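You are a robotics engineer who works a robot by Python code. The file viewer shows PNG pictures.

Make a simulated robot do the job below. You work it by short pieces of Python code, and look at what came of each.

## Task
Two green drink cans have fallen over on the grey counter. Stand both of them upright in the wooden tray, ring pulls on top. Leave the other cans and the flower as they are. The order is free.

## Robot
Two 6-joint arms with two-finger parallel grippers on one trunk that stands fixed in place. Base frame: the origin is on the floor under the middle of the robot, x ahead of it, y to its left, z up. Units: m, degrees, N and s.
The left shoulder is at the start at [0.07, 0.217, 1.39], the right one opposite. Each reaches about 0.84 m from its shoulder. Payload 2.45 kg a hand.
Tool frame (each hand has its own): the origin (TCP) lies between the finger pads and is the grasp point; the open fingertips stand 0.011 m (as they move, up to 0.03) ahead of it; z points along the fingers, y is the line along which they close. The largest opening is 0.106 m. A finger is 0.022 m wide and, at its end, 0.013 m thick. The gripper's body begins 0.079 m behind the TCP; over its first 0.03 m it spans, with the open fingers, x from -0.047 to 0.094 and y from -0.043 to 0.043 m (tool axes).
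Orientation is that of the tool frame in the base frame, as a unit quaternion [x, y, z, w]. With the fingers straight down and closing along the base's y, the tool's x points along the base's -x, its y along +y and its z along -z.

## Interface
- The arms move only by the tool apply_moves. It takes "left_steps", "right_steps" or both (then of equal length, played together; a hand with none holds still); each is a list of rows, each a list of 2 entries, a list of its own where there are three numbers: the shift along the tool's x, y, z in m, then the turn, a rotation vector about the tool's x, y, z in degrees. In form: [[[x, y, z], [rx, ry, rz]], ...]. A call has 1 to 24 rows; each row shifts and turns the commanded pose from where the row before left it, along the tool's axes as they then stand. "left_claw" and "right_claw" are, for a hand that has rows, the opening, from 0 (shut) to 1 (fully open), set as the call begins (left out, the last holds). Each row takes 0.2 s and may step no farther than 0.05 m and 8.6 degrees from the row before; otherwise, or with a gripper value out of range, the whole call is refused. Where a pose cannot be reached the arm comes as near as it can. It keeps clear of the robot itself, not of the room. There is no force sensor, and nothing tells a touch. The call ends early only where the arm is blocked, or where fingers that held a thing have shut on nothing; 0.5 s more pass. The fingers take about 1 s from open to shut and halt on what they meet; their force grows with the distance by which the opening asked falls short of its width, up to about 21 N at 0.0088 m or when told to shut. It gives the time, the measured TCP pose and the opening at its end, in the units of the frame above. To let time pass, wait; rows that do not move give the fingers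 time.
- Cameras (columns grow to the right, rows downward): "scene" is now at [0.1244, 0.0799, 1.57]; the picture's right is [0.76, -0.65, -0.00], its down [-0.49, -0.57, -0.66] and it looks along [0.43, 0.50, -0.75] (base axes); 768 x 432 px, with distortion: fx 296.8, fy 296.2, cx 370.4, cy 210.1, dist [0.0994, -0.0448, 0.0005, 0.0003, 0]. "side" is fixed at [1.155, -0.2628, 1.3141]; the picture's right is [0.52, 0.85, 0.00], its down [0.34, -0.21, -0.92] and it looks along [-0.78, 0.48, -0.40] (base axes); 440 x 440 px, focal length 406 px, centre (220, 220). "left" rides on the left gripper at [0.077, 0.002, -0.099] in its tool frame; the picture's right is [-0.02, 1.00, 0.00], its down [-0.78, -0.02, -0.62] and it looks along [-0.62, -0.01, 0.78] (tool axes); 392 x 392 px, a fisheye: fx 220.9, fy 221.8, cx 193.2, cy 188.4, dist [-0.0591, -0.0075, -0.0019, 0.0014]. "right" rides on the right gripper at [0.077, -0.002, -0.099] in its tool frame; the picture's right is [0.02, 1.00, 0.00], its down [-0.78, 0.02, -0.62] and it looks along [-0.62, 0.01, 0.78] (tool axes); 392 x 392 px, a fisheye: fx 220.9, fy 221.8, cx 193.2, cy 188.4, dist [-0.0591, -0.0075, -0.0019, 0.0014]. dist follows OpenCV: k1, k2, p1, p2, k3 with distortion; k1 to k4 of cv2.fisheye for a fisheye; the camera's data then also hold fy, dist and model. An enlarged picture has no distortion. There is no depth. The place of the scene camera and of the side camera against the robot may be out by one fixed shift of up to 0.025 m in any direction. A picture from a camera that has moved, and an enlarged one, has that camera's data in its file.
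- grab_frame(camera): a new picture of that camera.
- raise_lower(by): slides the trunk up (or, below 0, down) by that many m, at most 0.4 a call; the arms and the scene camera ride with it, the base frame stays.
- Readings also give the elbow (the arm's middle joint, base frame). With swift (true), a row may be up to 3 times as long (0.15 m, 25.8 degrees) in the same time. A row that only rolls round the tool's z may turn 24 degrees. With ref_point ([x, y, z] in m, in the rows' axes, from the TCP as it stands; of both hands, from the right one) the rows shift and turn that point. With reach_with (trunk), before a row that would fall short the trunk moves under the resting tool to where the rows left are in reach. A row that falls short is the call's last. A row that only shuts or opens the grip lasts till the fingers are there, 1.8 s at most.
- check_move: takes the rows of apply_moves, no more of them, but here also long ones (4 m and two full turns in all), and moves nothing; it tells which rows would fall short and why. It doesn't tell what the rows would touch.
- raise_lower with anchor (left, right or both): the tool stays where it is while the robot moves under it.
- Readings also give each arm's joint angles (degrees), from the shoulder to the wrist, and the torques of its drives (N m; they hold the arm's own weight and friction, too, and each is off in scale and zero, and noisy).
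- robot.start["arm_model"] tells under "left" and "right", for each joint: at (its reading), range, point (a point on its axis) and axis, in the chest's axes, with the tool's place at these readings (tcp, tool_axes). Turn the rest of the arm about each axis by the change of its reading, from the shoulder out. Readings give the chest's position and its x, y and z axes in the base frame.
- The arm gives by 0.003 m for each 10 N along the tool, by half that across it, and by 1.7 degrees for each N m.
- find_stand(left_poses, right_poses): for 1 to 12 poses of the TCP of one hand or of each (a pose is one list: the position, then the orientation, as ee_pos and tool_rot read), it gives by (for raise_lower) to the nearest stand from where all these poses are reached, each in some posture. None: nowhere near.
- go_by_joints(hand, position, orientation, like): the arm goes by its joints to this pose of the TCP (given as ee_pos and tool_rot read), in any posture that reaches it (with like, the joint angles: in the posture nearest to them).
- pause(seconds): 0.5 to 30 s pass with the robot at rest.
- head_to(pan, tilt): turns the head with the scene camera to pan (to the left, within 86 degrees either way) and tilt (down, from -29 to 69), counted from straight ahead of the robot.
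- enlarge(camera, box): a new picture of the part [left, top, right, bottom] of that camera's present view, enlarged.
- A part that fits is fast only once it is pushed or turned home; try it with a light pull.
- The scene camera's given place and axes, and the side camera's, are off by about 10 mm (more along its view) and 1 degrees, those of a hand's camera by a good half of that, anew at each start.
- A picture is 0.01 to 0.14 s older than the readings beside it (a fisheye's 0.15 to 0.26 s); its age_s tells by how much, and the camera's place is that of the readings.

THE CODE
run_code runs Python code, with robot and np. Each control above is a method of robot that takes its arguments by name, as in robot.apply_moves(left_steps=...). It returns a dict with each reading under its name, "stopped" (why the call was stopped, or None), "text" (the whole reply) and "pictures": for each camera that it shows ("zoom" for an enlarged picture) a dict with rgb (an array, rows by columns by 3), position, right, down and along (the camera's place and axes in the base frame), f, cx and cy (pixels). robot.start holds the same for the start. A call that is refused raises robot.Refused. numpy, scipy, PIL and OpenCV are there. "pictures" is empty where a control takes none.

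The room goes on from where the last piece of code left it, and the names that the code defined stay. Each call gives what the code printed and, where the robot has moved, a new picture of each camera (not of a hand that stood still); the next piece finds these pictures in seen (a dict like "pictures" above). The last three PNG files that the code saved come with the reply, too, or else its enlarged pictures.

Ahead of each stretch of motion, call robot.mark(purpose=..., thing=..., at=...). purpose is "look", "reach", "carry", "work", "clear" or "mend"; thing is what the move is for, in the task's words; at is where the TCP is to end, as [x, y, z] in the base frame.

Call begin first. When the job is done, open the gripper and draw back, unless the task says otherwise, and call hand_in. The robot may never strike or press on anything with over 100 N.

Request:
begin()

```text
The code runs in /workdir/runs/start0.
t: 0.0
left_ee_pos: [0.6416, 0.2173, 1.0533]
left_tool_rot: [0.001, 1.0, 0.0, 0.0]
left_grip_width: 0.106
left_joint angles: [50.0, 0.0, 0.0, 54.4, -0.1, -104.3, -0.1]
left_joint torques: [20.25, 1.3, 1.62, 5.04, -0.17, -0.2, -0.36]
left_elbow: [0.3158, 0.2178, 1.219]
right_ee_pos: [0.532, -0.2162, 1.0264]
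right_tool_rot: [0.0, 1.0, 0.0, -0.001]
right_grip_width: 0.106
right_joint angles: [25.3, 0.0, 0.0, 90.1, 0.0, -115.2, 0.0]
right_joint torques: [15.54, 1.23, -0.56, 7.0, -0.04, 0.0, 0.07]
right_elbow: [0.2258, -0.2183, 1.132]
trunk travel left (down, up): [-0.863, 0.077]
chest position: [0.0053, -0.0005, 1.3894]
chest axes: [[1.0, 0.0, -0.0037], [0.0, 1.0, 0.0], [0.0037, 0.0, 1.0]]
head pan, tilt: [49.3, 48.3]
at 0 s; pictures: scene, right, left, side
```

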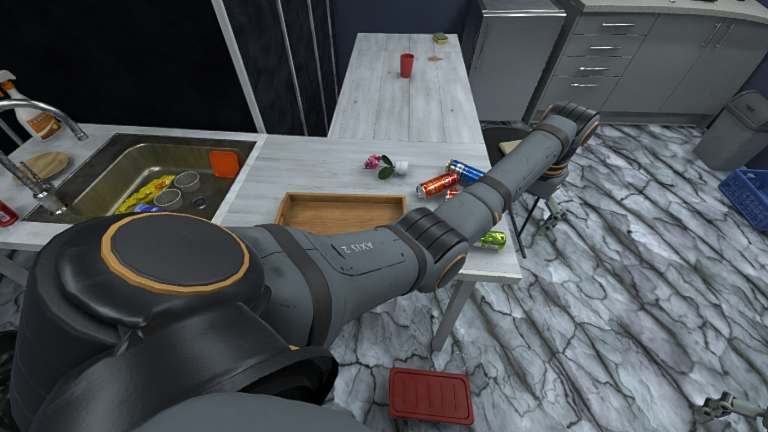

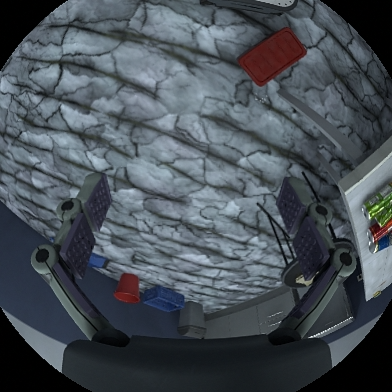

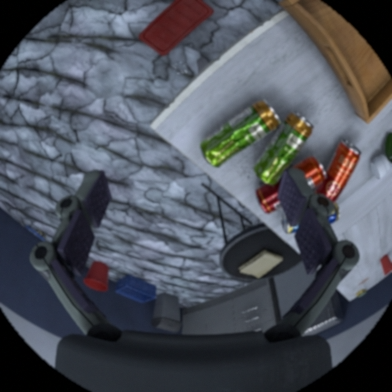

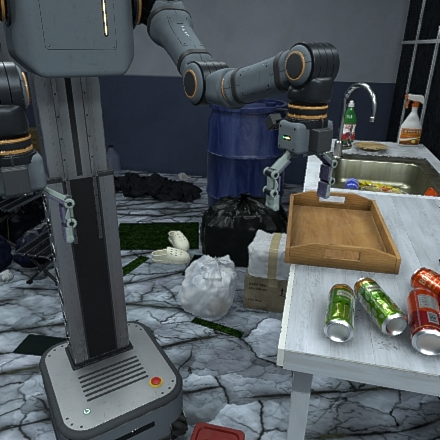

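```python
import json
print(robot.start.keys())
print(robot.start['arm_model'])
for k,v in robot.start['pictures'].items():
    print(k,{a:b for a,b in v.items() if a!='rgb'})
from PIL import Image
r=robot.enlarge(camera='side',box=[280,240,440,400])
print(r['text']); zs1=r['pictures']['zoom']; print({a:b for a,b in zs1.items() if a!='rgb'}, zs1['rgb'].shape)
r=robot.enlarge(camera='left',box=[180,70,370,260]); zl1=r['pictures']['zoom']; print({a:b for a,b in zl1.items() if a!='rgb'}, zl1['rgb'].shape)
r=robot.enlarge(camera='side',box=[270,150,440,320]); zs2=r['pictures']['zoom']
```

```text
dict_keys(['stopped', 'text', 't', 'left_ee_pos', 'left_tool_rot', 'left_grip_width', 'left_joint angles', 'left_joint torques', 'left_elbow', 'right_ee_pos', 'right_tool_rot', 'right_grip_width', 'right_joint angles', 'right_joint torques', 'right_elbow', 'trunk travel left (down, up)', 'chest position', 'chest axes', 'head pan, tilt', 'pictures', 'arm_model'])
{'left': {'at': [50.04, -0.03, 0.0, 54.44, -0.07, -104.34, -0.07], 'range': [[-66.0, 170.0], [-23.0, 147.0], [0.0, 0.0], [2.0, 144.0], [-164.0, 164.0], [-115.0, 55.0], [-172.0, 172.0]], 'point': [[0.0649, 0.1476, 0.0007], [0.0649, 0.2166, 0.0007], [0.1335, 0.2166, -0.0564], [0.3126, 0.2165, -0.1668], [0.4199, 0.2164, -0.1693], [0.632, 0.2163, -0.1137], [0.6323, 0.2164, -0.1687]], 'axis': [[0.0, -1.0, 0.0], [0.6394, 0.0, 0.7689], [0.0, 0.0, 0.0], [-0.0005, -1.0, 0.0003], [-0.9673, 0.0004, -0.2537], [-0.0002, -1.0, -0.0008], [-0.0062, -0.0008, 1.0]], 'slides': [False, False, False, False, False, False, False], 'tcp': [0.6333, 0.2165, -0.3307], 'tool_axes': [[-1.0, 0.0013, -0.0062], [0.0013, 1.0, 0.0008], [0.0062, 0.0008, -1.0]]}, 'right': {'at': [25.26, 0.04, 0.0, 90.13, 0.05, -115.24, 0.05], 'range': [[-66.0, 170.0], [-23.0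, 147.0], [0.0, 0.0], [2.0, 144.0], [-164.0, 164.0], [-115.0, 55.0], [-172.0, 172.0]], 'point': [[0.0649, -0.1477, 0.0007], [0.0649, -0.2167, 0.0007], [0.1033, -0.2168, -0.0799], [0.2195, -0.2169, -0.2553], [0.3254, -0.2169, -0.2374], [0.5231, -0.2169, -0.1427], [0.5234, -0.2169, -0.1977]], 'axis': [[0.0, -1.0, 0.0], [-0.9028, 0.0, -0.4301], [0.0, 0.0, 0.0], [-0.0003, -1.0, 0.0005], [0.9019, 0.0, 0.432], [0.0001, -1.0, -0.0003], [0.0062, 0.0003, -1.0]], 'slides': [False, False, False, False, False, False, False], 'tcp': [0.5244, -0.2169, -0.3597], 'tool_axes': [[-1.0, 0.0007, -0.0062], [0.0007, 1.0, 0.0003], [0.0062, 0.0003, -1.0]]}}
scene {'position': array([0.1244, 0.0799, 1.57  ]), 'right': array([ 0.7584, -0.6518, -0.0028]), 'down': array([-0.4888, -0.566 , -0.6639]), 'along': array([ 0.4311,  0.5049, -0.7478]), 'f': 296.8, 'cx': 370.4, 'cy': 210.1, 'fy': 296.2, 'dist': array([ 0.0994, -0.0448,  0.0005,  0.0003,  0.    ]), 'model': 'radial', 'age_s': 0.082}
right {'position': array([ 0.456 , -0.2189,  1.1246]), 'right': array([-2.090e-02,  9.998e-01, -3.000e-04]), 'down': array([0.7837, 0.0166, 0.6209]), 'along': array([ 0.6208,  0.0128, -0.7839]), 'f': 220.9, 'cx': 193.2, 'cy': 188.4, 'fy': 221.8, 'dist': array([-0.0591, -0.0075, -0.0019,  0.0014]), 'model': 'fisheye', 'age_s': 0.229}
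left {'position': array([0.5637, 0.2185, 1.1536]), 'right': array([0.0226, 0.9997, 0.0016]), 'down': array([ 0.7839, -0.0186,  0.6206]), 'along': array([ 0.6206, -0.0127, -0.7841]), 'f': 220.9, 'cx': 193.2, 'cy': 188.4, 'fy': 221.8, 'dist': array([-0.0591, -0.0075, -0.0019,  0.0014]), 'model': 'fisheye', 'age_s': 0.218}
side {'position': array([ 1.155 , -0.2628,  1.3141]), 'right': array([0.5237, 0.8519, 0.    ]), 'down': array([ 0.3413, -0.2098, -0.9162]), 'along': array([-0.7805,  0.4798, -0.4007]), 'f': 405.6, 'cx': 220.0, 'cy': 220.0, 'age_s': 0.104}
2.75 times; it has an f, cx and cy of its own
{'position': array([ 1.155 , -0.2628,  1.3141]), 'right': array([0.5237, 0.8519, 0.    ]), 'down': array([ 0.3413, -0.2098, -0.9162]), 'along': array([-0.7805,  0.4798, -0.4007]), 'f': 1115.5, 'cx': -165.0, 'cy': -55.0, 'age_s': 0.104} (440, 440, 3)
{'position': array([0.5637, 0.2185, 1.1536]), 'right': array([0.0226, 0.9997, 0.0016]), 'down': array([ 0.7839, -0.0186,  0.6206]), 'along': array([ 0.6206, -0.0127, -0.7841]), 'f': 265.3, 'cx': 17.8, 'cy': 256.2, 'age_s': 0.218} (392, 392, 3)
at 0 s; pictures: 002_zoom.png, 003_zoom.png, 004_zoom.png
```

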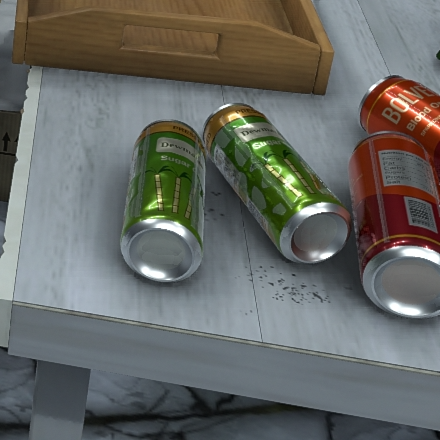

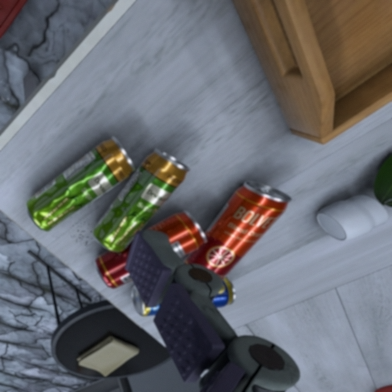

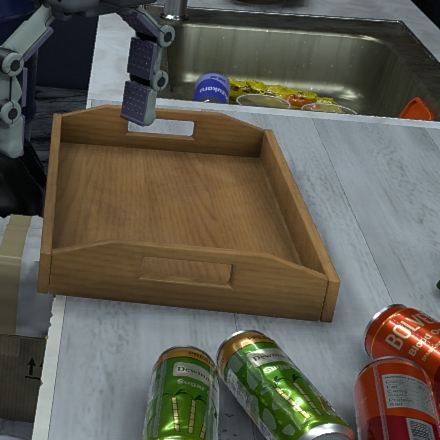

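```python
import cv2
from scipy.spatial.transform import Rotation as R
def ray(p,u,v):
    fy=p.get('fy',p['f'])
    K=np.array([[p['f'],0,p['cx']],[0,fy,p['cy']],[0,0,1.]])
    pt=np.array([[[u,v]]],float)
    m=p.get('model')
    if m=='fisheye': x,y=cv2.fisheye.undistortPoints(pt,K,np.array(p['dist'],float))[0,0]
    elif m=='radial': x,y=cv2.undistortPoints(pt,K,np.array(p['dist'],float))[0,0]
    else: x,y=(u-p['cx'])/p['f'],(v-p['cy'])/fy
    d=x*np.array(p['right'])+y*np.array(p['down'])+np.array(p['along'])
    return np.array(p['position'],float),d/np.linalg.norm(d)
def proj(p,X):
    X=np.atleast_2d(np.array(X,float))-p['position']
    c=np.stack([X@p['right'],X@p['down'],X@p['along']],1)
    fy=p.get('fy',p['f'])
    K=np.array([[p['f'],0,p['cx']],[0,fy,p['cy']],[0,0,1.]])
    m=p.get('model')
    if m=='fisheye': o=cv2.fisheye.projectPoints(c[None],np.zeros(3),np.zeros(3),K,np.array(p['dist'],float))[0].reshape(-1,2)
    elif m=='radial': o=cv2.projectPoints(c,np.zeros(3),np.zeros(3),K,np.array(p['dist'],float))[0].reshape(-1,2)
    else: o=np.stack([p['f']*c[:,0]/c[:,2]+p['cx'],fy*c[:,1]/c[:,2]+p['cy']],1)
    return o
def tri(*obs):
    A=np.zeros((3,3));b=np.zeros(3);rs=[]
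    for p,u,v in obs:
        o,d=ray(p,u,v);M=np.eye(3)-np.outer(d,d);A+=M;b+=M@o;rs.append((o,M))
    X=np.linalg.solve(A,b)
    return X,[float(np.linalg.norm(M@(X-o))) for o,M in rs]
def onz(p,u,v,z):
    o,d=ray(p,u,v);return o+d*(z-o[2])/d[2]
def save(p,name,s=2):
    im=Image.fromarray(p['rgb'] if isinstance(p,dict) else p)
    im.resize((im.width*s,im.height*s),Image.BICUBIC).save(name)
P0=robot.start['pictures']
zsc=robot.enlarge(camera='scene',box=[400,140,560,300])['pictures']['zoom']
zsc2=robot.enlarge(camera='scene',box=[260,140,440,260])['pictures']['zoom']
zl2=robot.enlarge(camera='left',box=[140,80,320,220])['pictures']['zoom']
print(zsc['rgb'].shape,zsc2['rgb'].shape,zl2['rgb'].shape)
save(zsc,'a.png',1);save(zsc2,'b.png',1);save(zl2,'c.png',2)
```

```text
(435, 768, 3) (435, 768, 3) (392, 392, 3)
at 0 s; pictures: a.png, b.png, c.png
```

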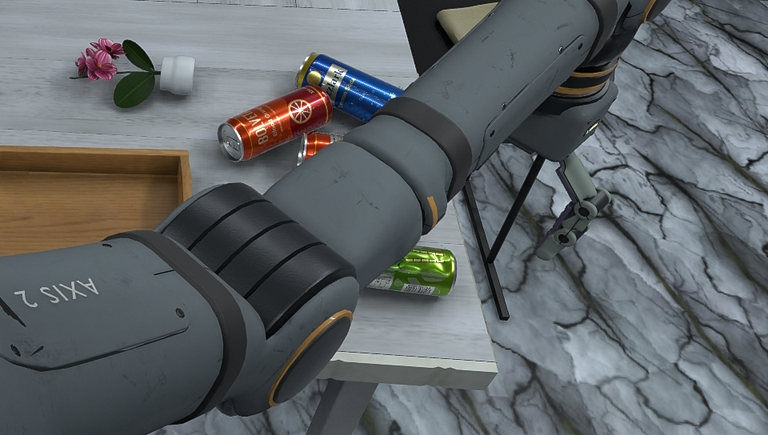

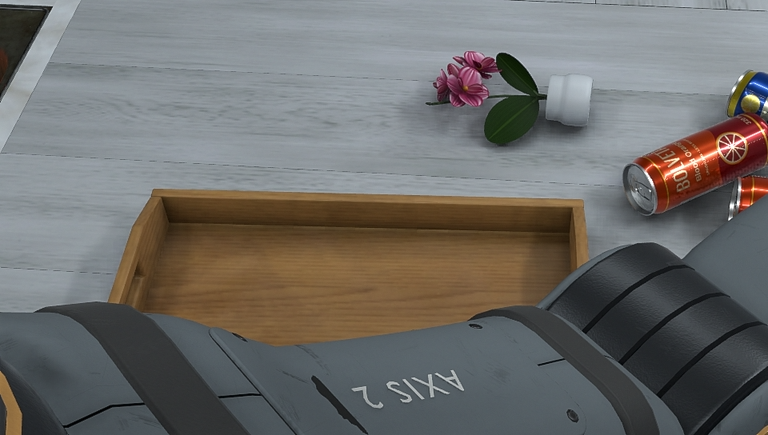

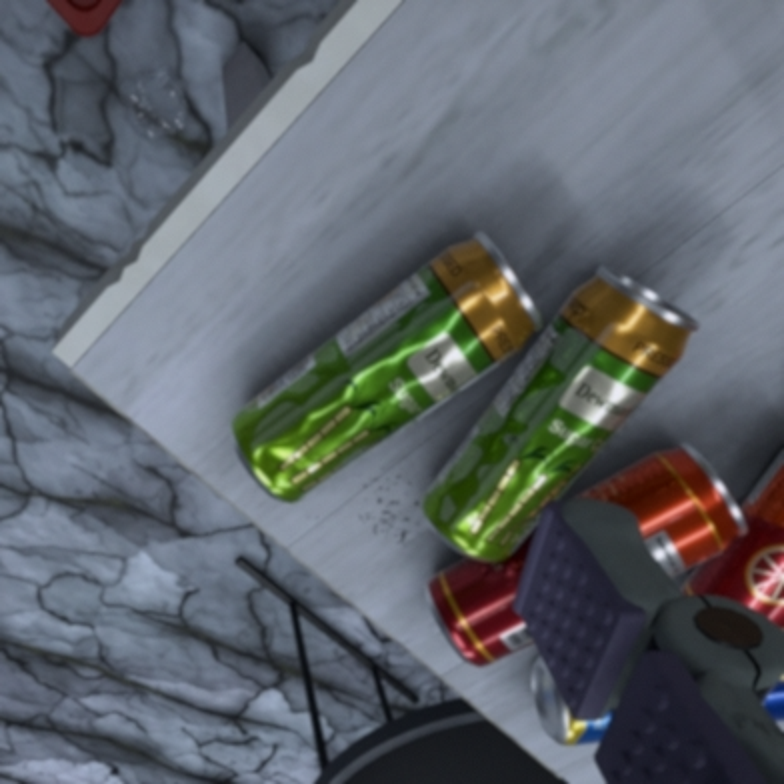

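```python
np.set_printoptions(precision=4,suppress=True)
zs3=robot.enlarge(camera='side',box=[265,260,385,380])['pictures']['zoom']
zl3=robot.enlarge(camera='left',box=[250,0,392,142])['pictures']['zoom']
zr=robot.enlarge(camera='right',box=[312,160,392,260])['pictures']['zoom']
save(zs3,'a.png',2);save(zl3,'b.png',2);save(zr,'c.png',2)
print('corner',tri((zl2,27,176),(zsc,497,372),(P0['side'],278,350)))
print('corner',tri((zl2,27,176),(zsc,497,372)))
print('corner',tri((zl2,27,176),(P0['side'],278,350)))
print('corner',tri((zsc,497,372),(P0['side'],278,350)))
print('tray far right top',tri((zsc2,584,200),(zs2,340,281)))
print('tray far left top',tri((zsc2,153,189),(zs2,272,130)))
```

```text
corner (array([0.7137, 0.1333, 0.8007]), [0.011327244609273583, 0.01111597245479964, 0.0007646737046179638])
corner (array([0.71  , 0.1341, 0.8072]), [0.01113204725354212, 0.011132047253542101])
corner (array([0.7076, 0.1394, 0.7925]), [0.0009143790537585282, 0.000914379053758725])
corner (array([0.7198, 0.1266, 0.8073]), [0.0006052330200336177, 0.0006052330200335539])
tray far right top (array([0.669 , 0.5347, 0.8535]), [0.002022197754922539, 0.0020221977549224504])
tray far left top (array([0.3737, 0.8093, 0.8502]), [0.004147953597323283, 0.004147953597323076])
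at 0 s; pictures: a.png, b.png, c.png
```

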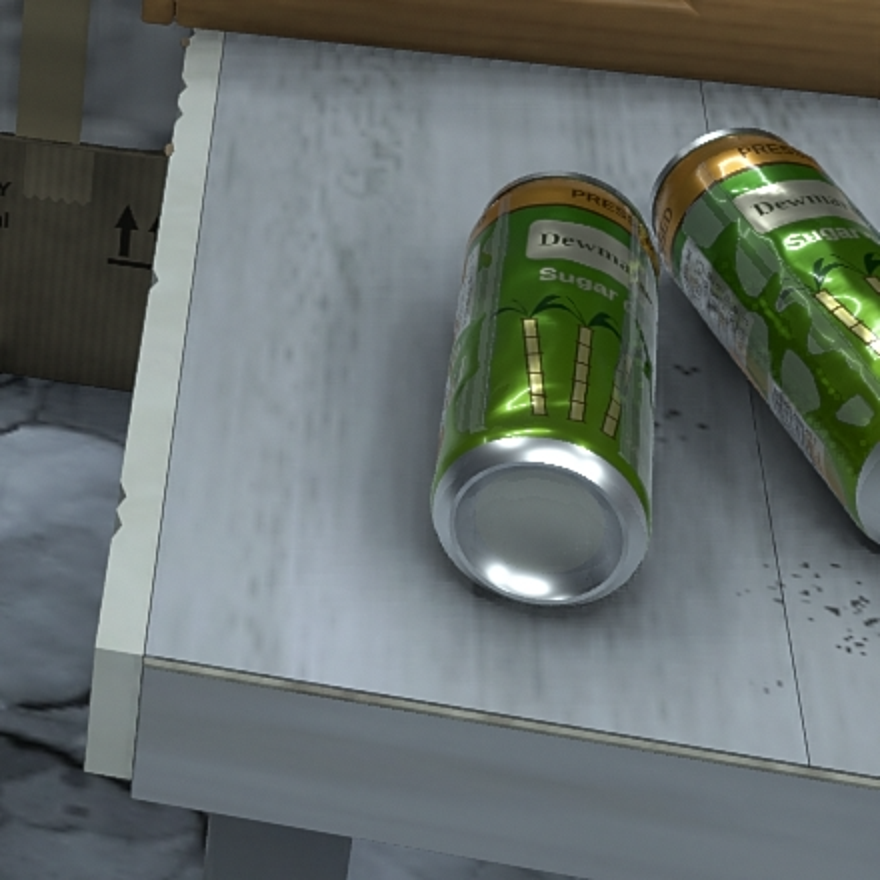

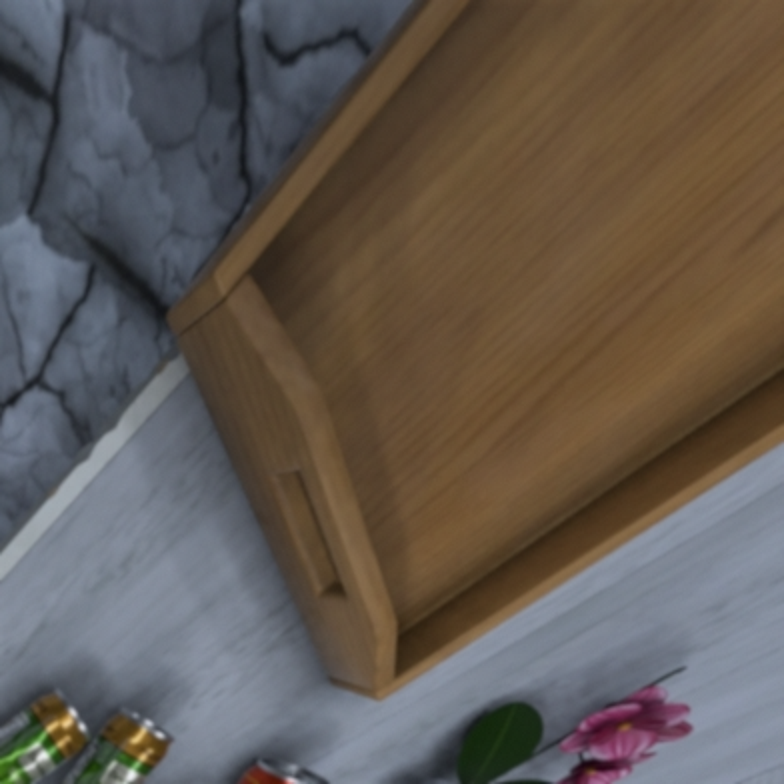

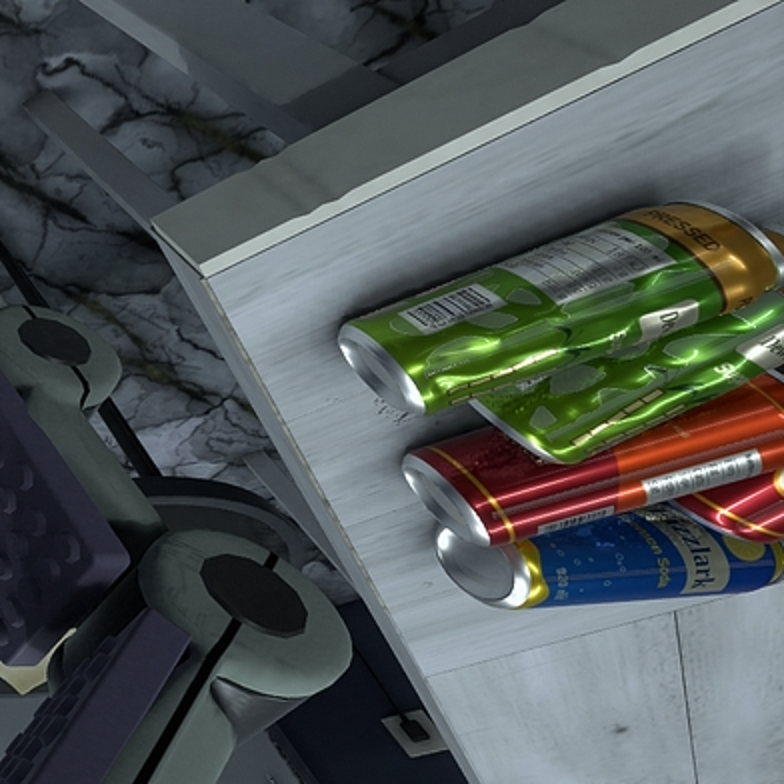

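```python
zs4=robot.enlarge(camera='side',box=[315,260,425,370])['pictures']['zoom']
zs5=robot.enlarge(camera='side',box=[275,175,405,305])['pictures']['zoom']
zsc3=robot.enlarge(camera='scene',box=[410,215,538,288])['pictures']['zoom']
save(zs4,'a.png',2);save(zs5,'b.png',2);save(zsc3,'c.png',1)
```

```text
at 0 s; pictures: a.png, b.png, c.png
```

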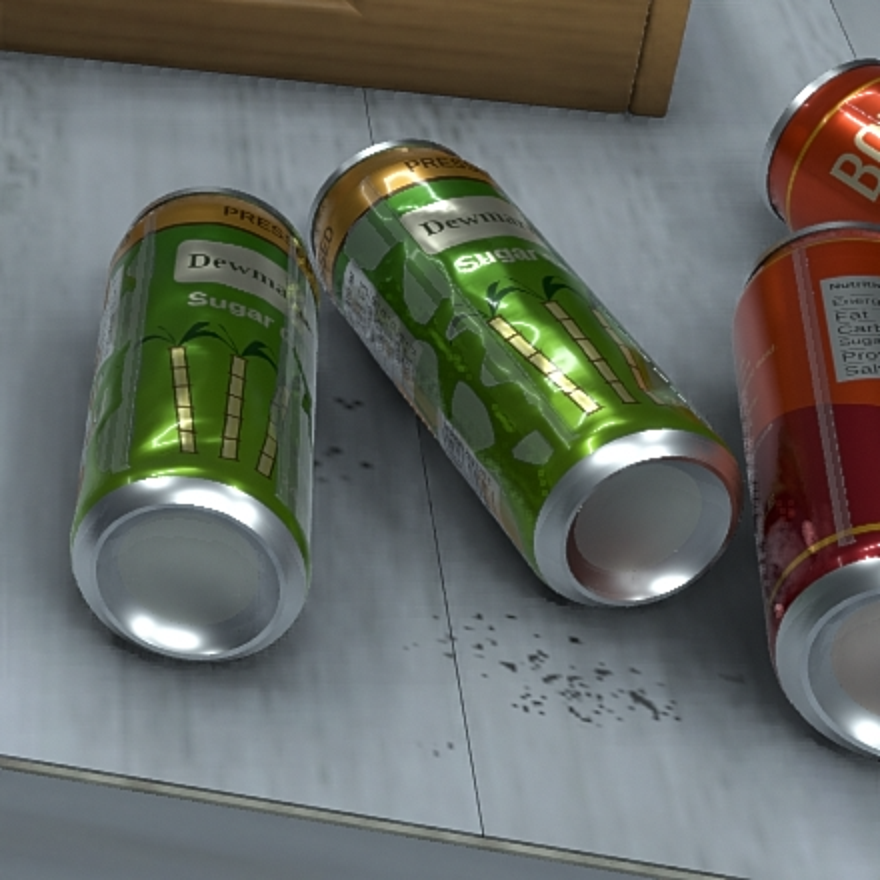

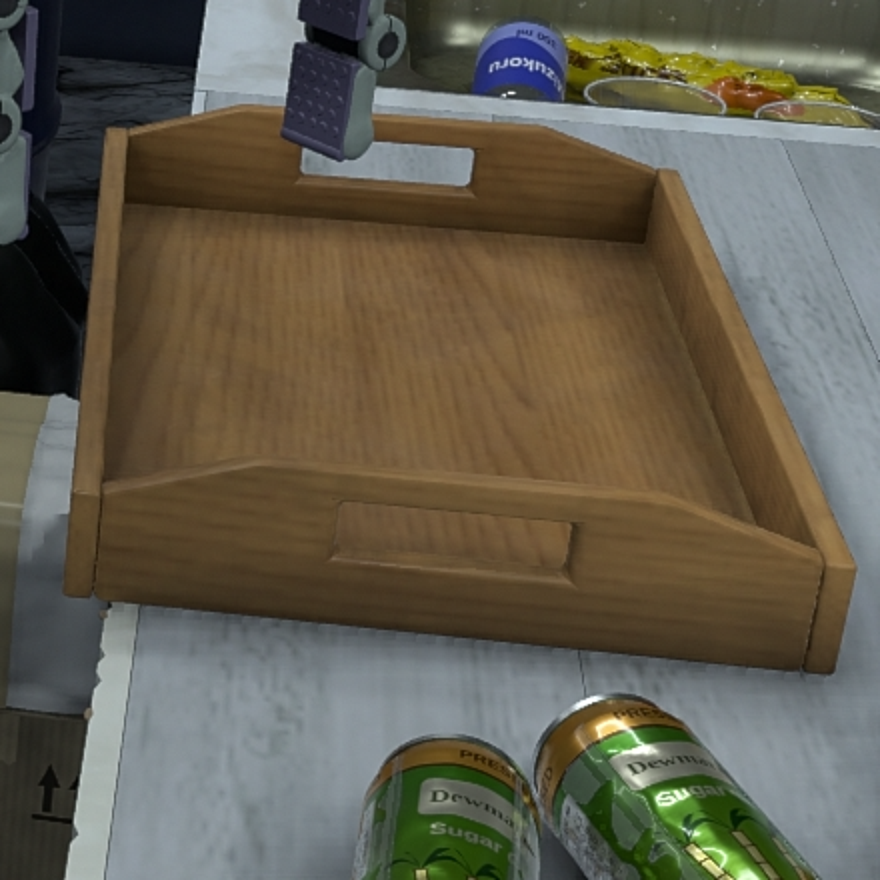

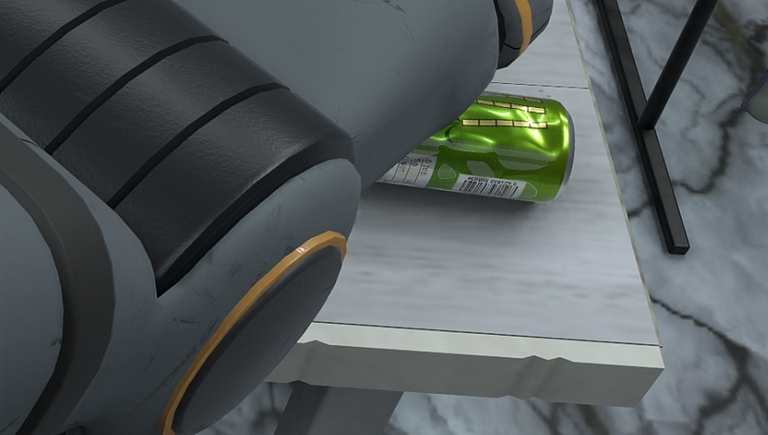

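```python
from scipy.optimize import least_squares
def adj(p,d):
    q=dict(p);Rm=R.from_rotvec(d[3:6]).as_matrix()
    q['position']=np.array(p['position'])+d[:3]
    for k in('right','down','along'):q[k]=Rm@np.array(p[k])
    return q
obs={
'A':[('side',zs3,97/2,648/2),('left',zl2,54/2,352/2),('right',zr,198/2,268/2),('scene',zsc3,664,368)],
'B':[('side',zs3,146/2,655/2),('left',zl2,71/2,367/2),('right',zr,204/2,278/2),('scene',zsc3,660,346)],
'C':[('side',zs3,85/2,772/2),('right',zr,152/2,218/2),('scene',zsc3,638,406)],
'D':[('left',zl3,216/2,272/2),('side',zs5,72/2,491/2)],
'E':[('left',zl3,167/2,320/2),('side',zs5,64/2,595/2)],
'F':[('left',zl3,380/2,698/2),('side',zs5,857/2,569/2),('scene',zsc2,584,200)],
'G':[('left',zl3,330/2,683/2),('side',zs5,834/2,674/2)],
'H':[('scene',zsc2,153,189),('side',zs5,677/2,170/2)],
}
cams=['side','scene','left','right'];names=list(obs)
X0=np.array([tri(*[(p,u,v) for c,p,u,v in obs[n]])[0] for n in names])
def res(x):
    d={c:x[6*i:6*i+6] for i,c in enumerate(cams)};X=x[24:24+3*len(names)].reshape(-1,3);zc=x[-1]
    r=[]
    for n,Xi in zip(names,X):
        for c,p,u,v in obs[n]:
            r+=list((proj(adj(p,d[c]),Xi)[0]-[u,v])/p['f']/0.0015)
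    for c in cams:
        sp,sr=(0.014,0.8) if c in('side','scene') else (0.004,0.45)
        r+=list(d[c][:3]/sp)+list(d[c][3:]/np.radians(sr))
    for n in 'ABEG': r.append((X[names.index(n),2]-zc)/0.001)
    r.append((X[names.index('D'),2]-X[names.index('F'),2])/0.001)
    r.append((X[names.index('H'),2]-X[names.index('F'),2])/0.001)
    r+=list((proj(adj(zs5,d['side']),[0.6416,0.2173+0.053,1.0533-0.011])[0]-[311/2,149/2])/zs5['f']/0.004)
    return np.array(r)
s=least_squares(res,np.r_[np.zeros(24),X0.ravel(),0.8])
D={c:s.x[6*i:6*i+6] for i,c in enumerate(cams)}
for c in cams:print(c,D[c][:3],np.degrees(D[c][3:]))
PT=dict(zip(names,s.x[24:-1].reshape(-1,3)));print(PT);zc=s.x[-1];print('zc',zc,'cost',s.cost, np.sqrt(np.diag(np.linalg.inv(s.jac.T@s.jac)))[24:])
print(s.fun)
S4=adj(zs4,D['side']);L2=adj(zl2,D['left']);S5=adj(zs5,D['side'])
for r_ in(0.029,):
    print('can1 bottom',onz(S4,189/2,577/2,zc+r_),onz(L2,258/2,466/2,zc+r_),'top',onz(L2,510/2,278/2,zc+r_))
    print('can2 bottom',onz(S4,649/2,528/2,zc+r_),onz(L2,457/2,537/2,zc+r_),'top',onz(L2,648/2,297/2,zc+r_))
    print('diam',np.linalg.norm(onz(S4,71/2,555/2,zc+r_)-onz(S4,311/2,575/2,zc+r_)))
print('tray near-left far top',onz(S5,107/2,128/2,PT['H'][2]))
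```

```text
side [-0.0144 -0.002  -0.0139] [ 0.8312 -0.1137 -0.4811]
scene [-0.0052  0.0058  0.0001] [0.0441 0.5317 0.5523]
left [ 0.0027 -0.0028 -0.0005] [-0.3301 -0.2081  0.2122]
right [-0.0026 -0.001  -0.0029] [-0.3774  0.2044  0.1491]
{'A': array([0.7093, 0.1374, 0.801 ]), 'B': array([0.717 , 0.1449, 0.8008]), 'C': array([0.708 , 0.1376, 0.7617]), 'D': array([0.4729, 0.3524, 0.8438]), 'E': array([0.4745, 0.3521, 0.8011]), 'F': array([0.6574, 0.5513, 0.8437]), 'G': array([0.6576, 0.5498, 0.801 ]), 'H': array([0.3593, 0.8288, 0.8436])}
zc 0.8009974965581258 cost 8.11206042284008 [0.0032 0.0033 0.0043 0.0032 0.0033 0.0044 0.0033 0.0034 0.0048 0.0038
 0.004  0.0042 0.0039 0.0041 0.0045 0.0036 0.006  0.0041 0.0037 0.0061
 0.0044 0.0061 0.0097 0.0043 0.0044]
[ 0.4203  0.0677 -0.1949  0.2419  0.1987 -0.9143  0.7962 -0.6756 -0.7474
  0.333   0.3428 -0.071   0.2125  0.3888  0.3009  0.2311 -0.0259 -0.6103
 -0.4775  0.4107 -0.9515  0.2474 -0.0228 -0.0227  0.1864  0.0864 -0.0674
 -0.0704  0.4841  0.2473 -0.1063  0.0082  0.3801 -0.4162 -0.3526  0.4325
  0.0495  0.0416 -0.149   0.1996  0.0881 -0.1962 -0.1809 -0.2262 -1.0252
 -0.1429 -0.9951  1.039  -0.1421 -0.6013 -0.3702  0.4114  0.0043  0.0551
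  0.6646  0.6904  0.6748 -0.697  -0.1164 -0.7336 -0.4624  0.4715 -0.6397
 -0.255  -0.713  -0.8386  0.4542  0.3314  0.0302 -0.189   0.1243  0.0345
  0.0463 -0.1691 -0.7143  0.8066]
can1 bottom [0.7573 0.2343 0.83  ] [0.757  0.2356 0.83  ] top [0.6689 0.3382 0.83  ]
can2 bottom [0.8    0.3387 0.83  ] [0.8015 0.3409 0.83  ] top [0.6778 0.398  0.83  ]
diam 0.05297787103080182
tray near-left far top [0.1764 0.6283 0.8436]
at 0 s; pictures: none, as the robot has not moved
```

```python
r_=0.0265
b1=(onz(S4,189/2,577/2,zc+r_)+onz(L2,258/2,466/2,zc+r_))/2;t1=onz(L2,510/2,278/2,zc+r_)
b2=(onz(S4,649/2,528/2,zc+r_)+onz(L2,457/2,537/2,zc+r_))/2;t2=onz(L2,648/2,297/2,zc+r_)
print(b1,t1,np.linalg.norm(t1-b1),b2,t2,np.linalg.norm(t2-b2))
S1=adj(zs1,D['side']);ZR=adj(zr,D['right']);L1=adj(zl1,D['left']);SC=adj(zsc,D['scene'])
b3=onz(S1,413,287,zc+.029);t3=onz(L2,722/2,489/2,zc+.029);print('red',b3,onz(L2,447/2,626/2,zc+.029),t3)
def cyl(b,t,r):
    a=(t-b);L=np.linalg.norm(a);a=a/L;u=np.cross(a,[0,0,1.]) if abs(a[2])<.9 else np.cross(a,[1.,0,0]);u/=np.linalg.norm(u);v=np.cross(a,u)
    th=np.linspace(0,2*np.pi,50)
    return [b+a*s+rr*(np.outer(np.cos(th),u)+np.outer(np.sin(th),v)) for s,rr in((0,r*.78),(0.007,r),(L/2,r),(L-.012,r),(L,r*.92))]
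def overlay(p,curves,name,s=2):
    im=cv2.resize(p['rgb'],None,fx=s,fy=s,interpolation=cv2.INTER_CUBIC).copy()
    for c in curves:
        cv2.polylines(im,[np.round(proj(p,c)*s).astype(np.int32)],False,(255,0,255),1,cv2.LINE_AA)
    Image.fromarray(im).save(name)
cs=cyl(b1,t1,r_)+cyl(b2,t2,r_)+cyl(b3,t3,.029)
overlay(S4,cs,'a.png');overlay(L2,cs,'b.png');overlay(ZR,cs,'c.png')
```

```text
[0.7568 0.2363 0.8275] [0.6697 0.3391 0.8275] 0.1347401078791356 [0.8008 0.3419 0.8275] [0.6787 0.3994 0.8275] 0.13498333063160597
red [0.8628 0.3459 0.83  ] [0.8648 0.3469 0.83  ] [0.774  0.4674 0.83  ]
at 0 s; pictures: a.png, b.png, c.png
```

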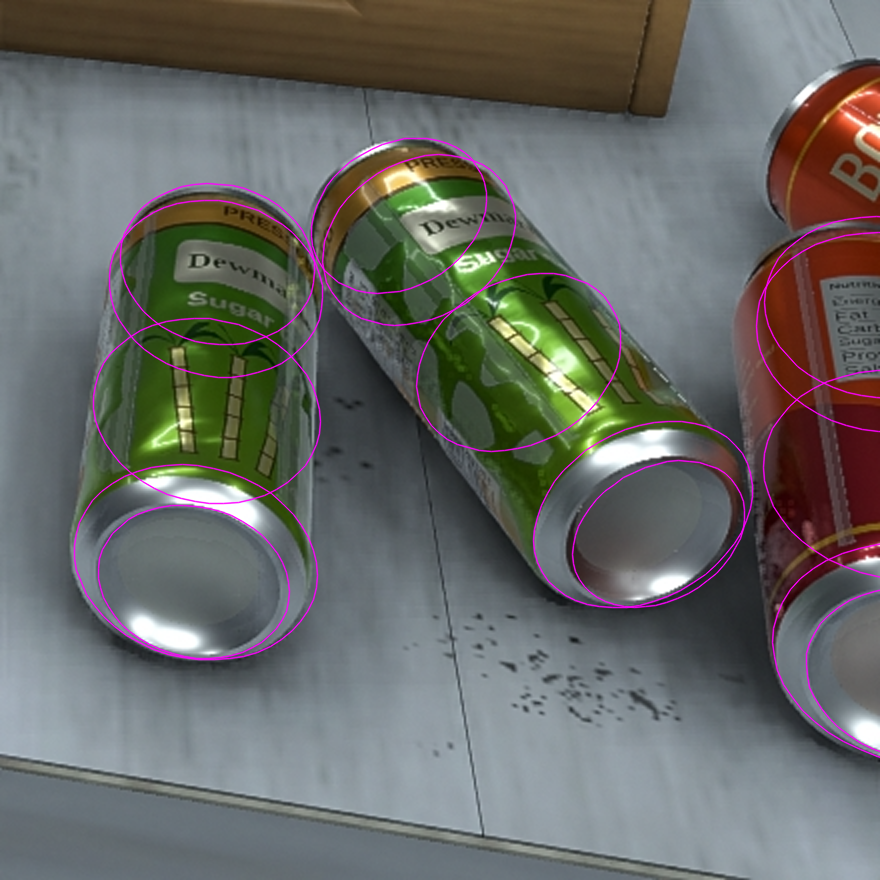

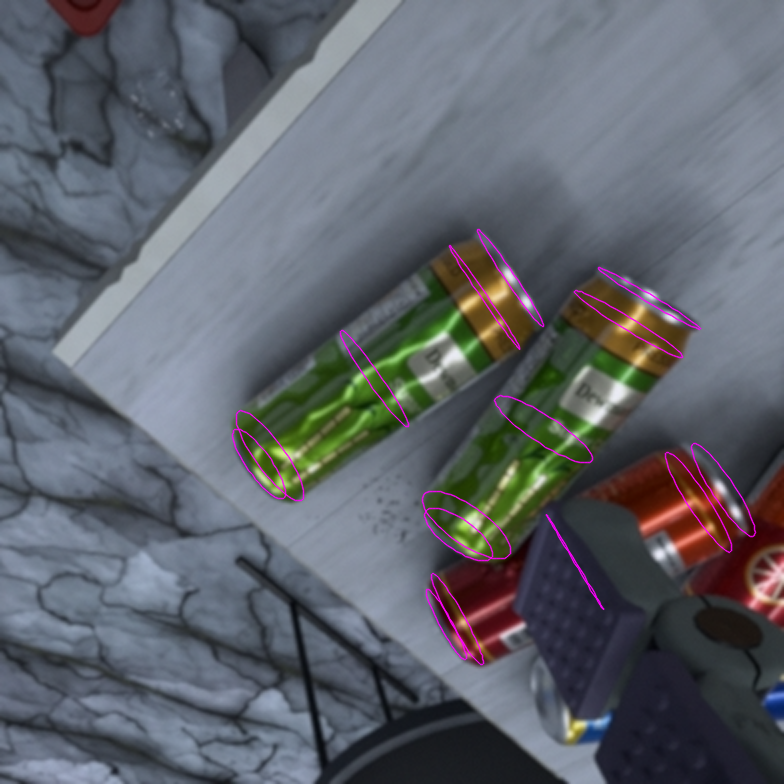

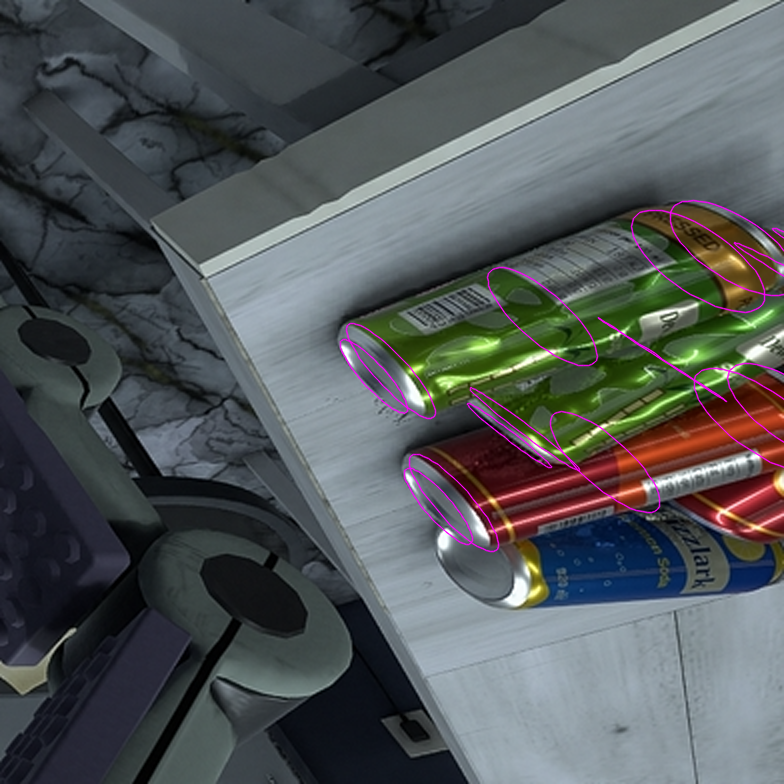

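```python
AM=robot.start['arm_model']['left'];CH=np.array(robot.start['chest position']);CA=np.array(robot.start['chest axes']).T
q0=np.array(AM['at']);RG=np.array(AM['range']);JI=[0,1,3,4,5,6]
def fk(q,dz=0,pts=False):
    Rm=np.eye(3);t=np.zeros(3);P=[]
    for i in range(7):
        p=np.array(AM['point'][i]);P.append(CH+[0,0,dz]+CA@(Rm@p+t))
        if i==2:continue
        a=np.array(AM['axis'][i]);a/=np.linalg.norm(a)
        Ri=R.from_rotvec(a*np.radians(q[i]-q0[i])).as_matrix()
        t=Rm@(p-Ri@p)+t;Rm=Rm@Ri
    pos=CH+[0,0,dz]+CA@(Rm@np.array(AM['tcp'])+t);Ro=CA@Rm@np.array(AM['tool_axes']).T
    return (pos,Ro,np.array(P)) if pts else (pos,Ro)
def ik(pos,Ro,qi,dz=0):
    def f(x):
        q=np.zeros(7);q[JI]=x;p,Rr=fk(q,dz)
        return np.r_[(p-pos),0.3*R.from_matrix(Rr@Ro.T).as_rotvec()]
    s=least_squares(f,np.clip(np.array(qi)[JI],RG[JI,0]+.01,RG[JI,1]-.01),bounds=(RG[JI,0],RG[JI,1]),x_scale=50)
    q=np.zeros(7);q[JI]=s.x;return q,np.linalg.norm(s.fun)
print(fk(q0))
Z=np.array([0,0,1.])
def unit(v):v=np.array(v,float);return v/np.linalg.norm(v)
def Rpick(a,phi):
    f=np.radians(phi);z=-np.cos(f)*Z-np.sin(f)*a;x=np.cos(f)*a-np.sin(f)*Z;return np.stack([x,np.cross(z,x),z],1)
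def Rplace(hd,phi):
    f=np.radians(phi);h=np.array([np.cos(np.radians(hd)),np.sin(np.radians(hd)),0]);z=np.cos(f)*h-np.sin(f)*Z;x=np.cos(f)*Z+np.sin(f)*h;return np.stack([x,np.cross(z,x),z],1)
a1=unit(t1-b1);a2=unit(t2-b2);c1=(b1+t1)/2;c2=(b2+t2)/2
np.set_printoptions(precision=3,suppress=True,linewidth=160)
for phi in(15,25,35):
    for c,a in((c1,a1),(c2,a2)):
        print('pick',phi,*ik(c+[0,0,.01],Rpick(a,phi),q0))
TU=unit((PT['H']-PT['F'])*[1,1,0]);TV=unit((PT['F']-PT['D'])*[1,1,0]);TO=PT['D']*[1,1,0]
print(TU,TV,np.linalg.norm(PT['H']-PT['F']),np.linalg.norm(PT['F']-PT['D']))
for u,v in((0.12,0.135),(0.2,0.135),(0.28,0.135)):
    p=TO+u*TU+v*TV+[0,0,0.885]
    for hd in(30,50,70,90,110,130):
        for dz in (0,-0.1):
            q,e=ik(p,Rplace(hd,25),[20,30,0,60,0,-30,0],dz)
            q2,e2=ik(p,Rplace(hd,25),[20,30,0,60,90,-60,90],dz)
            q3,e3=ik(p,Rplace(hd,25),[20,30,0,60,-90,-60,-90],dz)
            print(u,p,hd,dz,q.round(),round(e,3),'|',q2.round(),round(e2,3),'|',q3.round(),round(e3,3))
```

```text
(array([0.6374, 0.216 , 1.0564]), array([[-1.    ,  0.0013,  0.0025],
       [ 0.0013,  1.    ,  0.0008],
       [-0.0025,  0.0008, -1.    ]]))
pick 15 [ 53.583   8.905   0.     10.938  20.684 -51.634 -66.471] 0.07288373581893068
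pick 15 [ 53.603  13.661   0.     10.936  20.173 -46.72  -45.62 ] 0.09455287579349926
pick 25 [ 51.865  11.046   0.     10.941  34.355 -48.658 -75.84 ] 0.06643584373928782
pick 25 [ 51.651  15.03    0.     10.937  32.223 -40.874 -54.268] 0.08158030852629007
pick 35 [ 49.765  12.976   0.     10.939  49.321 -47.076 -86.473] 0.06484522201440514
pick 35 [ 49.331  16.26    0.     10.939  47.74  -36.059 -66.372] 0.0734891800334095
[-0.732  0.681 -0.   ] [ 0.68   0.733 -0.   ] 0.4072121050905626 0.27130410872733135
0.12 [0.477 0.533 0.885] 30 0 [-15.  33.   0.  76. -53. -20. -81.] 0.0 | [-15.  33.   0.  76. 127.  20.  99.] 0.0 | [-15.  33.   0.  76. -53. -20. -81.] 0.0
0.12 [0.477 0.533 0.885] 30 -0.1 [-27.  52.   0.  99. -28. -34. -88.] 0.0 | [-27.  52.   0.  99. 152.  34.  92.] 0.0 | [-27.  52.   0.  99. -28. -34. -88.] 0.0
0.12 [0.477 0.533 0.885] 50 0 [ -8.  24.   0.  76. -50. -40. -87.] 0.0 | [ -8.  24.   0.  76. 130.  40.  93.] 0.0 | [ -8.  24.   0.  76. -50. -40. -87.] 0.0
0.12 [0.477 0.533 0.885] 50 -0.1 [-15.  36.   0.  98. -30. -54. -97.] 0.0 | [-15.  36.   0.  98. 150.  54.  83.] 0.0 | [-15.  36.   0.  98. -30. -54. -97.] 0.0
0.12 [0.477 0.533 0.885] 70 0 [  3.  17.   0.  67. -54. -58. -82.] 0.0 | [  4.  18.   0.  65. 125.  55. 100.] 0.014 | [  3.  17.   0.  67. -54. -58. -82.] 0.0
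0.12 [0.477 0.533 0.885] 70 -0.1 [ -2.  24.   0.  90. -40. -71. -97.] 0.0 | [ -4.  26.   0.  82. 136.  55.  92.] 0.065 | [ -2.  24.   0.  90. -40. -71. -97.] 0.0
0.12 [0.477 0.533 0.885] 90 0 [ 19.  13.   0.  47. -56. -73. -73.] 0.0 | [ 43.  14.   0.   2. 111.  55. 128.] 0.051 | [ 19.  13.   0.  47. -56. -73. -73.] 0.0
0.12 [0.477 0.533 0.885] 90 -0.1 [ 12.  17.   0.  75. -48. -85. -90.] 0.0 | [ 49.  17.   0.   2. 113.  55. 119.] 0.114 | [ 12.  17.   0.  75. -48. -85. -90.] 0.0
0.12 [0.477 0.533 0.885] 110 0 [ 43.  12.   0.  11. -55. -78. -56.] 0.016 | [ 44.  17.   0.   2. 124.  55. 128.] 0.104 | [ 43.  12.   0.  11. -55. -78. -56.] 0.016
0.12 [0.477 0.533 0.885] 110 -0.1 [ 29.  15.   0.  52. -51. -96. -78.] 0.0 | [ 50.  20.   0.   2. 124.  55. 121.] 0.148 | [ 29.  15.   0.  52. -51. -96. -78.] 0.0
0.12 [0.477 0.533 0.885] 130 0 [ 46.  14.   0.  11. -45. -89. -52.] 0.058 | [ 45.  20.   0.   2. 136.  55. 132.] 0.168 | [ 46.  14.   0.  11. -45. -89. -52.] 0.058
0.12 [0.477 0.533 0.885] 130 -0.1 [ 54.  15.   0.  11. -47. -98. -58.] 0.014 | [ 50.  23.   0.   2. 135.  55. 125.] 0.204 | [ 54.  15.   0.  11. -47. -98. -58.] 0.014
0.2 [0.418 0.588 0.885] 30 0 [-25.  42.   0.  76. -69. -19. -53.] 0.0 | [-25.  42.   0.  76. 111.  19. 126.] 0.0 | [-25.  42.   0.  76. -69. -19. -53.] 0.0
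0.2 [0.418 0.588 0.885] 30 -0.1 [-49.  75.   0.  98. -42. -39. -46.] 0.0 | [-49.  75.   0.  98. 138.  39. 134.] 0.0 | [-49.  75.   0.  98. -42. -39. -46.] 0.0
0.2 [0.418 0.588 0.885] 50 0 [-18.  34.   0.  78. -47. -38. -76.] 0.0 | [-18.  34.   0.  78. 133.  38. 104.] 0.0 | [-18.  34.   0.  78. -47. -38. -76.] 0.0
0.2 [0.418 0.588 0.885] 50 -0.1 [-31.  55.   0. 100. -26. -53. -76.] 0.0 | [-31.  55.   0. 100. 154.  53. 104.] 0.0 | [-31.  55.   0. 100. -26. -53. -76.] 0.0
0.2 [0.418 0.588 0.885] 70 0 [ -7.  26.   0.  73. -45. -56. -79.] 0.0 | [ -7.  27.   0.  72. 134.  55. 102.] 0.006 | [ -7.  26.   0.  73. -45. -56. -79.] 0.0
0.2 [0.418 0.588 0.885] 70 -0.1 [-15.  39.   0.  96. -29. -71. -87.] 0.0 | [-15.  40.   0.  87. 147.  55. 100.] 0.06 | [-15.  39.   0.  96. -29. -71. -87.] 0.0
0.2 [0.418 0.588 0.885] 90 0 [  7.  21.   0.  59. -47. -71. -75.] 0.0 | [ 39.  19.   0.   2. 111.  55. 130.] 0.051 | [  7.  21.   0.  59. -47. -71. -75.] 0.0
0.2 [0.418 0.588 0.885] 90 -0.1 [  0.  29.   0.  84. -36. -85. -87.] 0.0 | [  4.  31.   0.  62. 138.  55. 105.] 0.124 | [  0.  29.   0.  84. -36. -85. -87.] 0.0
0.2 [0.418 0.588 0.885] 110 0 [ 29.  18.   0.  29. -49. -80. -63.] 0.0 | [ 41.  22.   0.   2. 125.  55. 128.] 0.08 | [ 29.  18.   0.  29. -49. -80. -63.] 0.0
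0.2 [0.418 0.588 0.885] 110 -0.1 [ 16.  24.   0.  66. -41. -97. -80.] 0.0 | [ 47.  26.   0.   2. 126.  55. 120.] 0.133 | [ 16.  24.   0.  66. -41. -97. -80.] 0.0
0.2 [0.418 0.588 0.885] 130 0 [ 43.  20.   0.  11. -43. -85. -53.] 0.036 | [ 41.  25.   0.   2. 138.  55. 130.] 0.141 | [ 43.  20.   0.  11. -43. -85. -53.] 0.036
0.2 [0.418 0.588 0.885] 130 -0.1 [  37.   22.    0.   34.  -42. -102.  -67.] 0.0 | [ 47.  29.   0.   2. 136.  55. 123.] 0.181 | [  37.   22.    0.   34.  -42. -102.  -67.] 0.0
0.28 [0.36  0.642 0.885] 30 0 [-33.  49.   0.  70. -93. -20. -20.] 0.0 | [-33.  49.   0.  71.  87.  20. 160.] 0.0 | [-33.  49.   0.  70. -93. -20. -20.] 0.0
0.28 [0.36  0.642 0.885] 30 -0.1 [-66.  86.   0.  90. -54. -46. -16.] 0.015 | [-66.  86.   0.  90. 126.  46. 164.] 0.016 | [-66.  86.   0.  90. -54. -46. -16.] 0.015
0.28 [0.36  0.642 0.885] 50 0 [-28.  44.   0.  77. -49. -35. -61.] 0.0 | [-28.  44.   0.  77. 131.  35. 119.] 0.0 | [-28.  44.   0.  77. -49. -35. -61.] 0.0
0.28 [0.36  0.642 0.885] 50 -0.1 [-60.  86.   0.  99. -23. -57. -36.] 0.0 | [-56.  81.   0.  99. 155.  55. 139.] 0.002 | [-60.  86.   0.  99. -23. -57. -36.] 0.0
0.28 [0.36  0.642 0.885] 70 0 [-17.  36.   0.  75. -39. -53. -72.] 0.0 | [-17.  36.   0.  75. 141.  53. 108.] 0.0 | [-17.  36.   0.  75. -39. -53. -72.] 0.0
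0.28 [0.36  0.642 0.885] 70 -0.1 [-31.  58.   0.  98. -18. -68. -69.] 0.0 | [-30.  57.   0.  90. 159.  55. 113.] 0.047 | [-31.  58.   0.  98. -18. -68. -69.] 0.0
0.28 [0.36  0.642 0.885] 90 0 [ -3.  30.   0.  65. -38. -69. -72.] 0.0 | [  4.  29.   0.  49. 135.  55. 114.] 0.052 | [ -3.  30.   0.  65. -38. -69. -72.] 0.0
0.28 [0.36  0.642 0.885] 90 -0.1 [-13.  43.   0.  89. -22. -84. -78.] 0.0 | [-10.  43.   0.  71. 153.  55. 109.] 0.109 | [-13.  43.   0.  89. -22. -84. -78.] 0.0
0.28 [0.36  0.642 0.885] 110 0 [ 16.  26.   0.  44. -39. -79. -67.] 0.0 | [ 38.  26.   0.   2. 127.  55. 128.] 0.056 | [ 16.  26.   0.  44. -39. -79. -67.] 0.0
0.28 [0.36  0.642 0.885] 110 -0.1 [  5.  35.   0.  73. -28. -96. -78.] 0.0 | [ 44.  31.   0.   2. 128.  55. 119.] 0.116 | [  5.  35.   0.  73. -28. -96. -78.] 0.0
0.28 [0.36  0.642 0.885] 130 0 [ 39.  25.   0.  11. -40. -81. -55.] 0.02 | [ 38.  30.   0.   2. 140.  55. 128.] 0.111 | [ 39.  25.   0.  11. -40. -81. -55.] 0.02
0.28 [0.36  0.642 0.885] 130 -0.1 [  24.   31.    0.   49.  -32. -102.  -70.] 0.0 | [ 44.  34.   0.   2. 139.  55. 121.] 0.155 | [  24.   31.    0.   49.  -32. -102.  -70.] 0.0
at 0 s; pictures: none, as the robot has not moved
```

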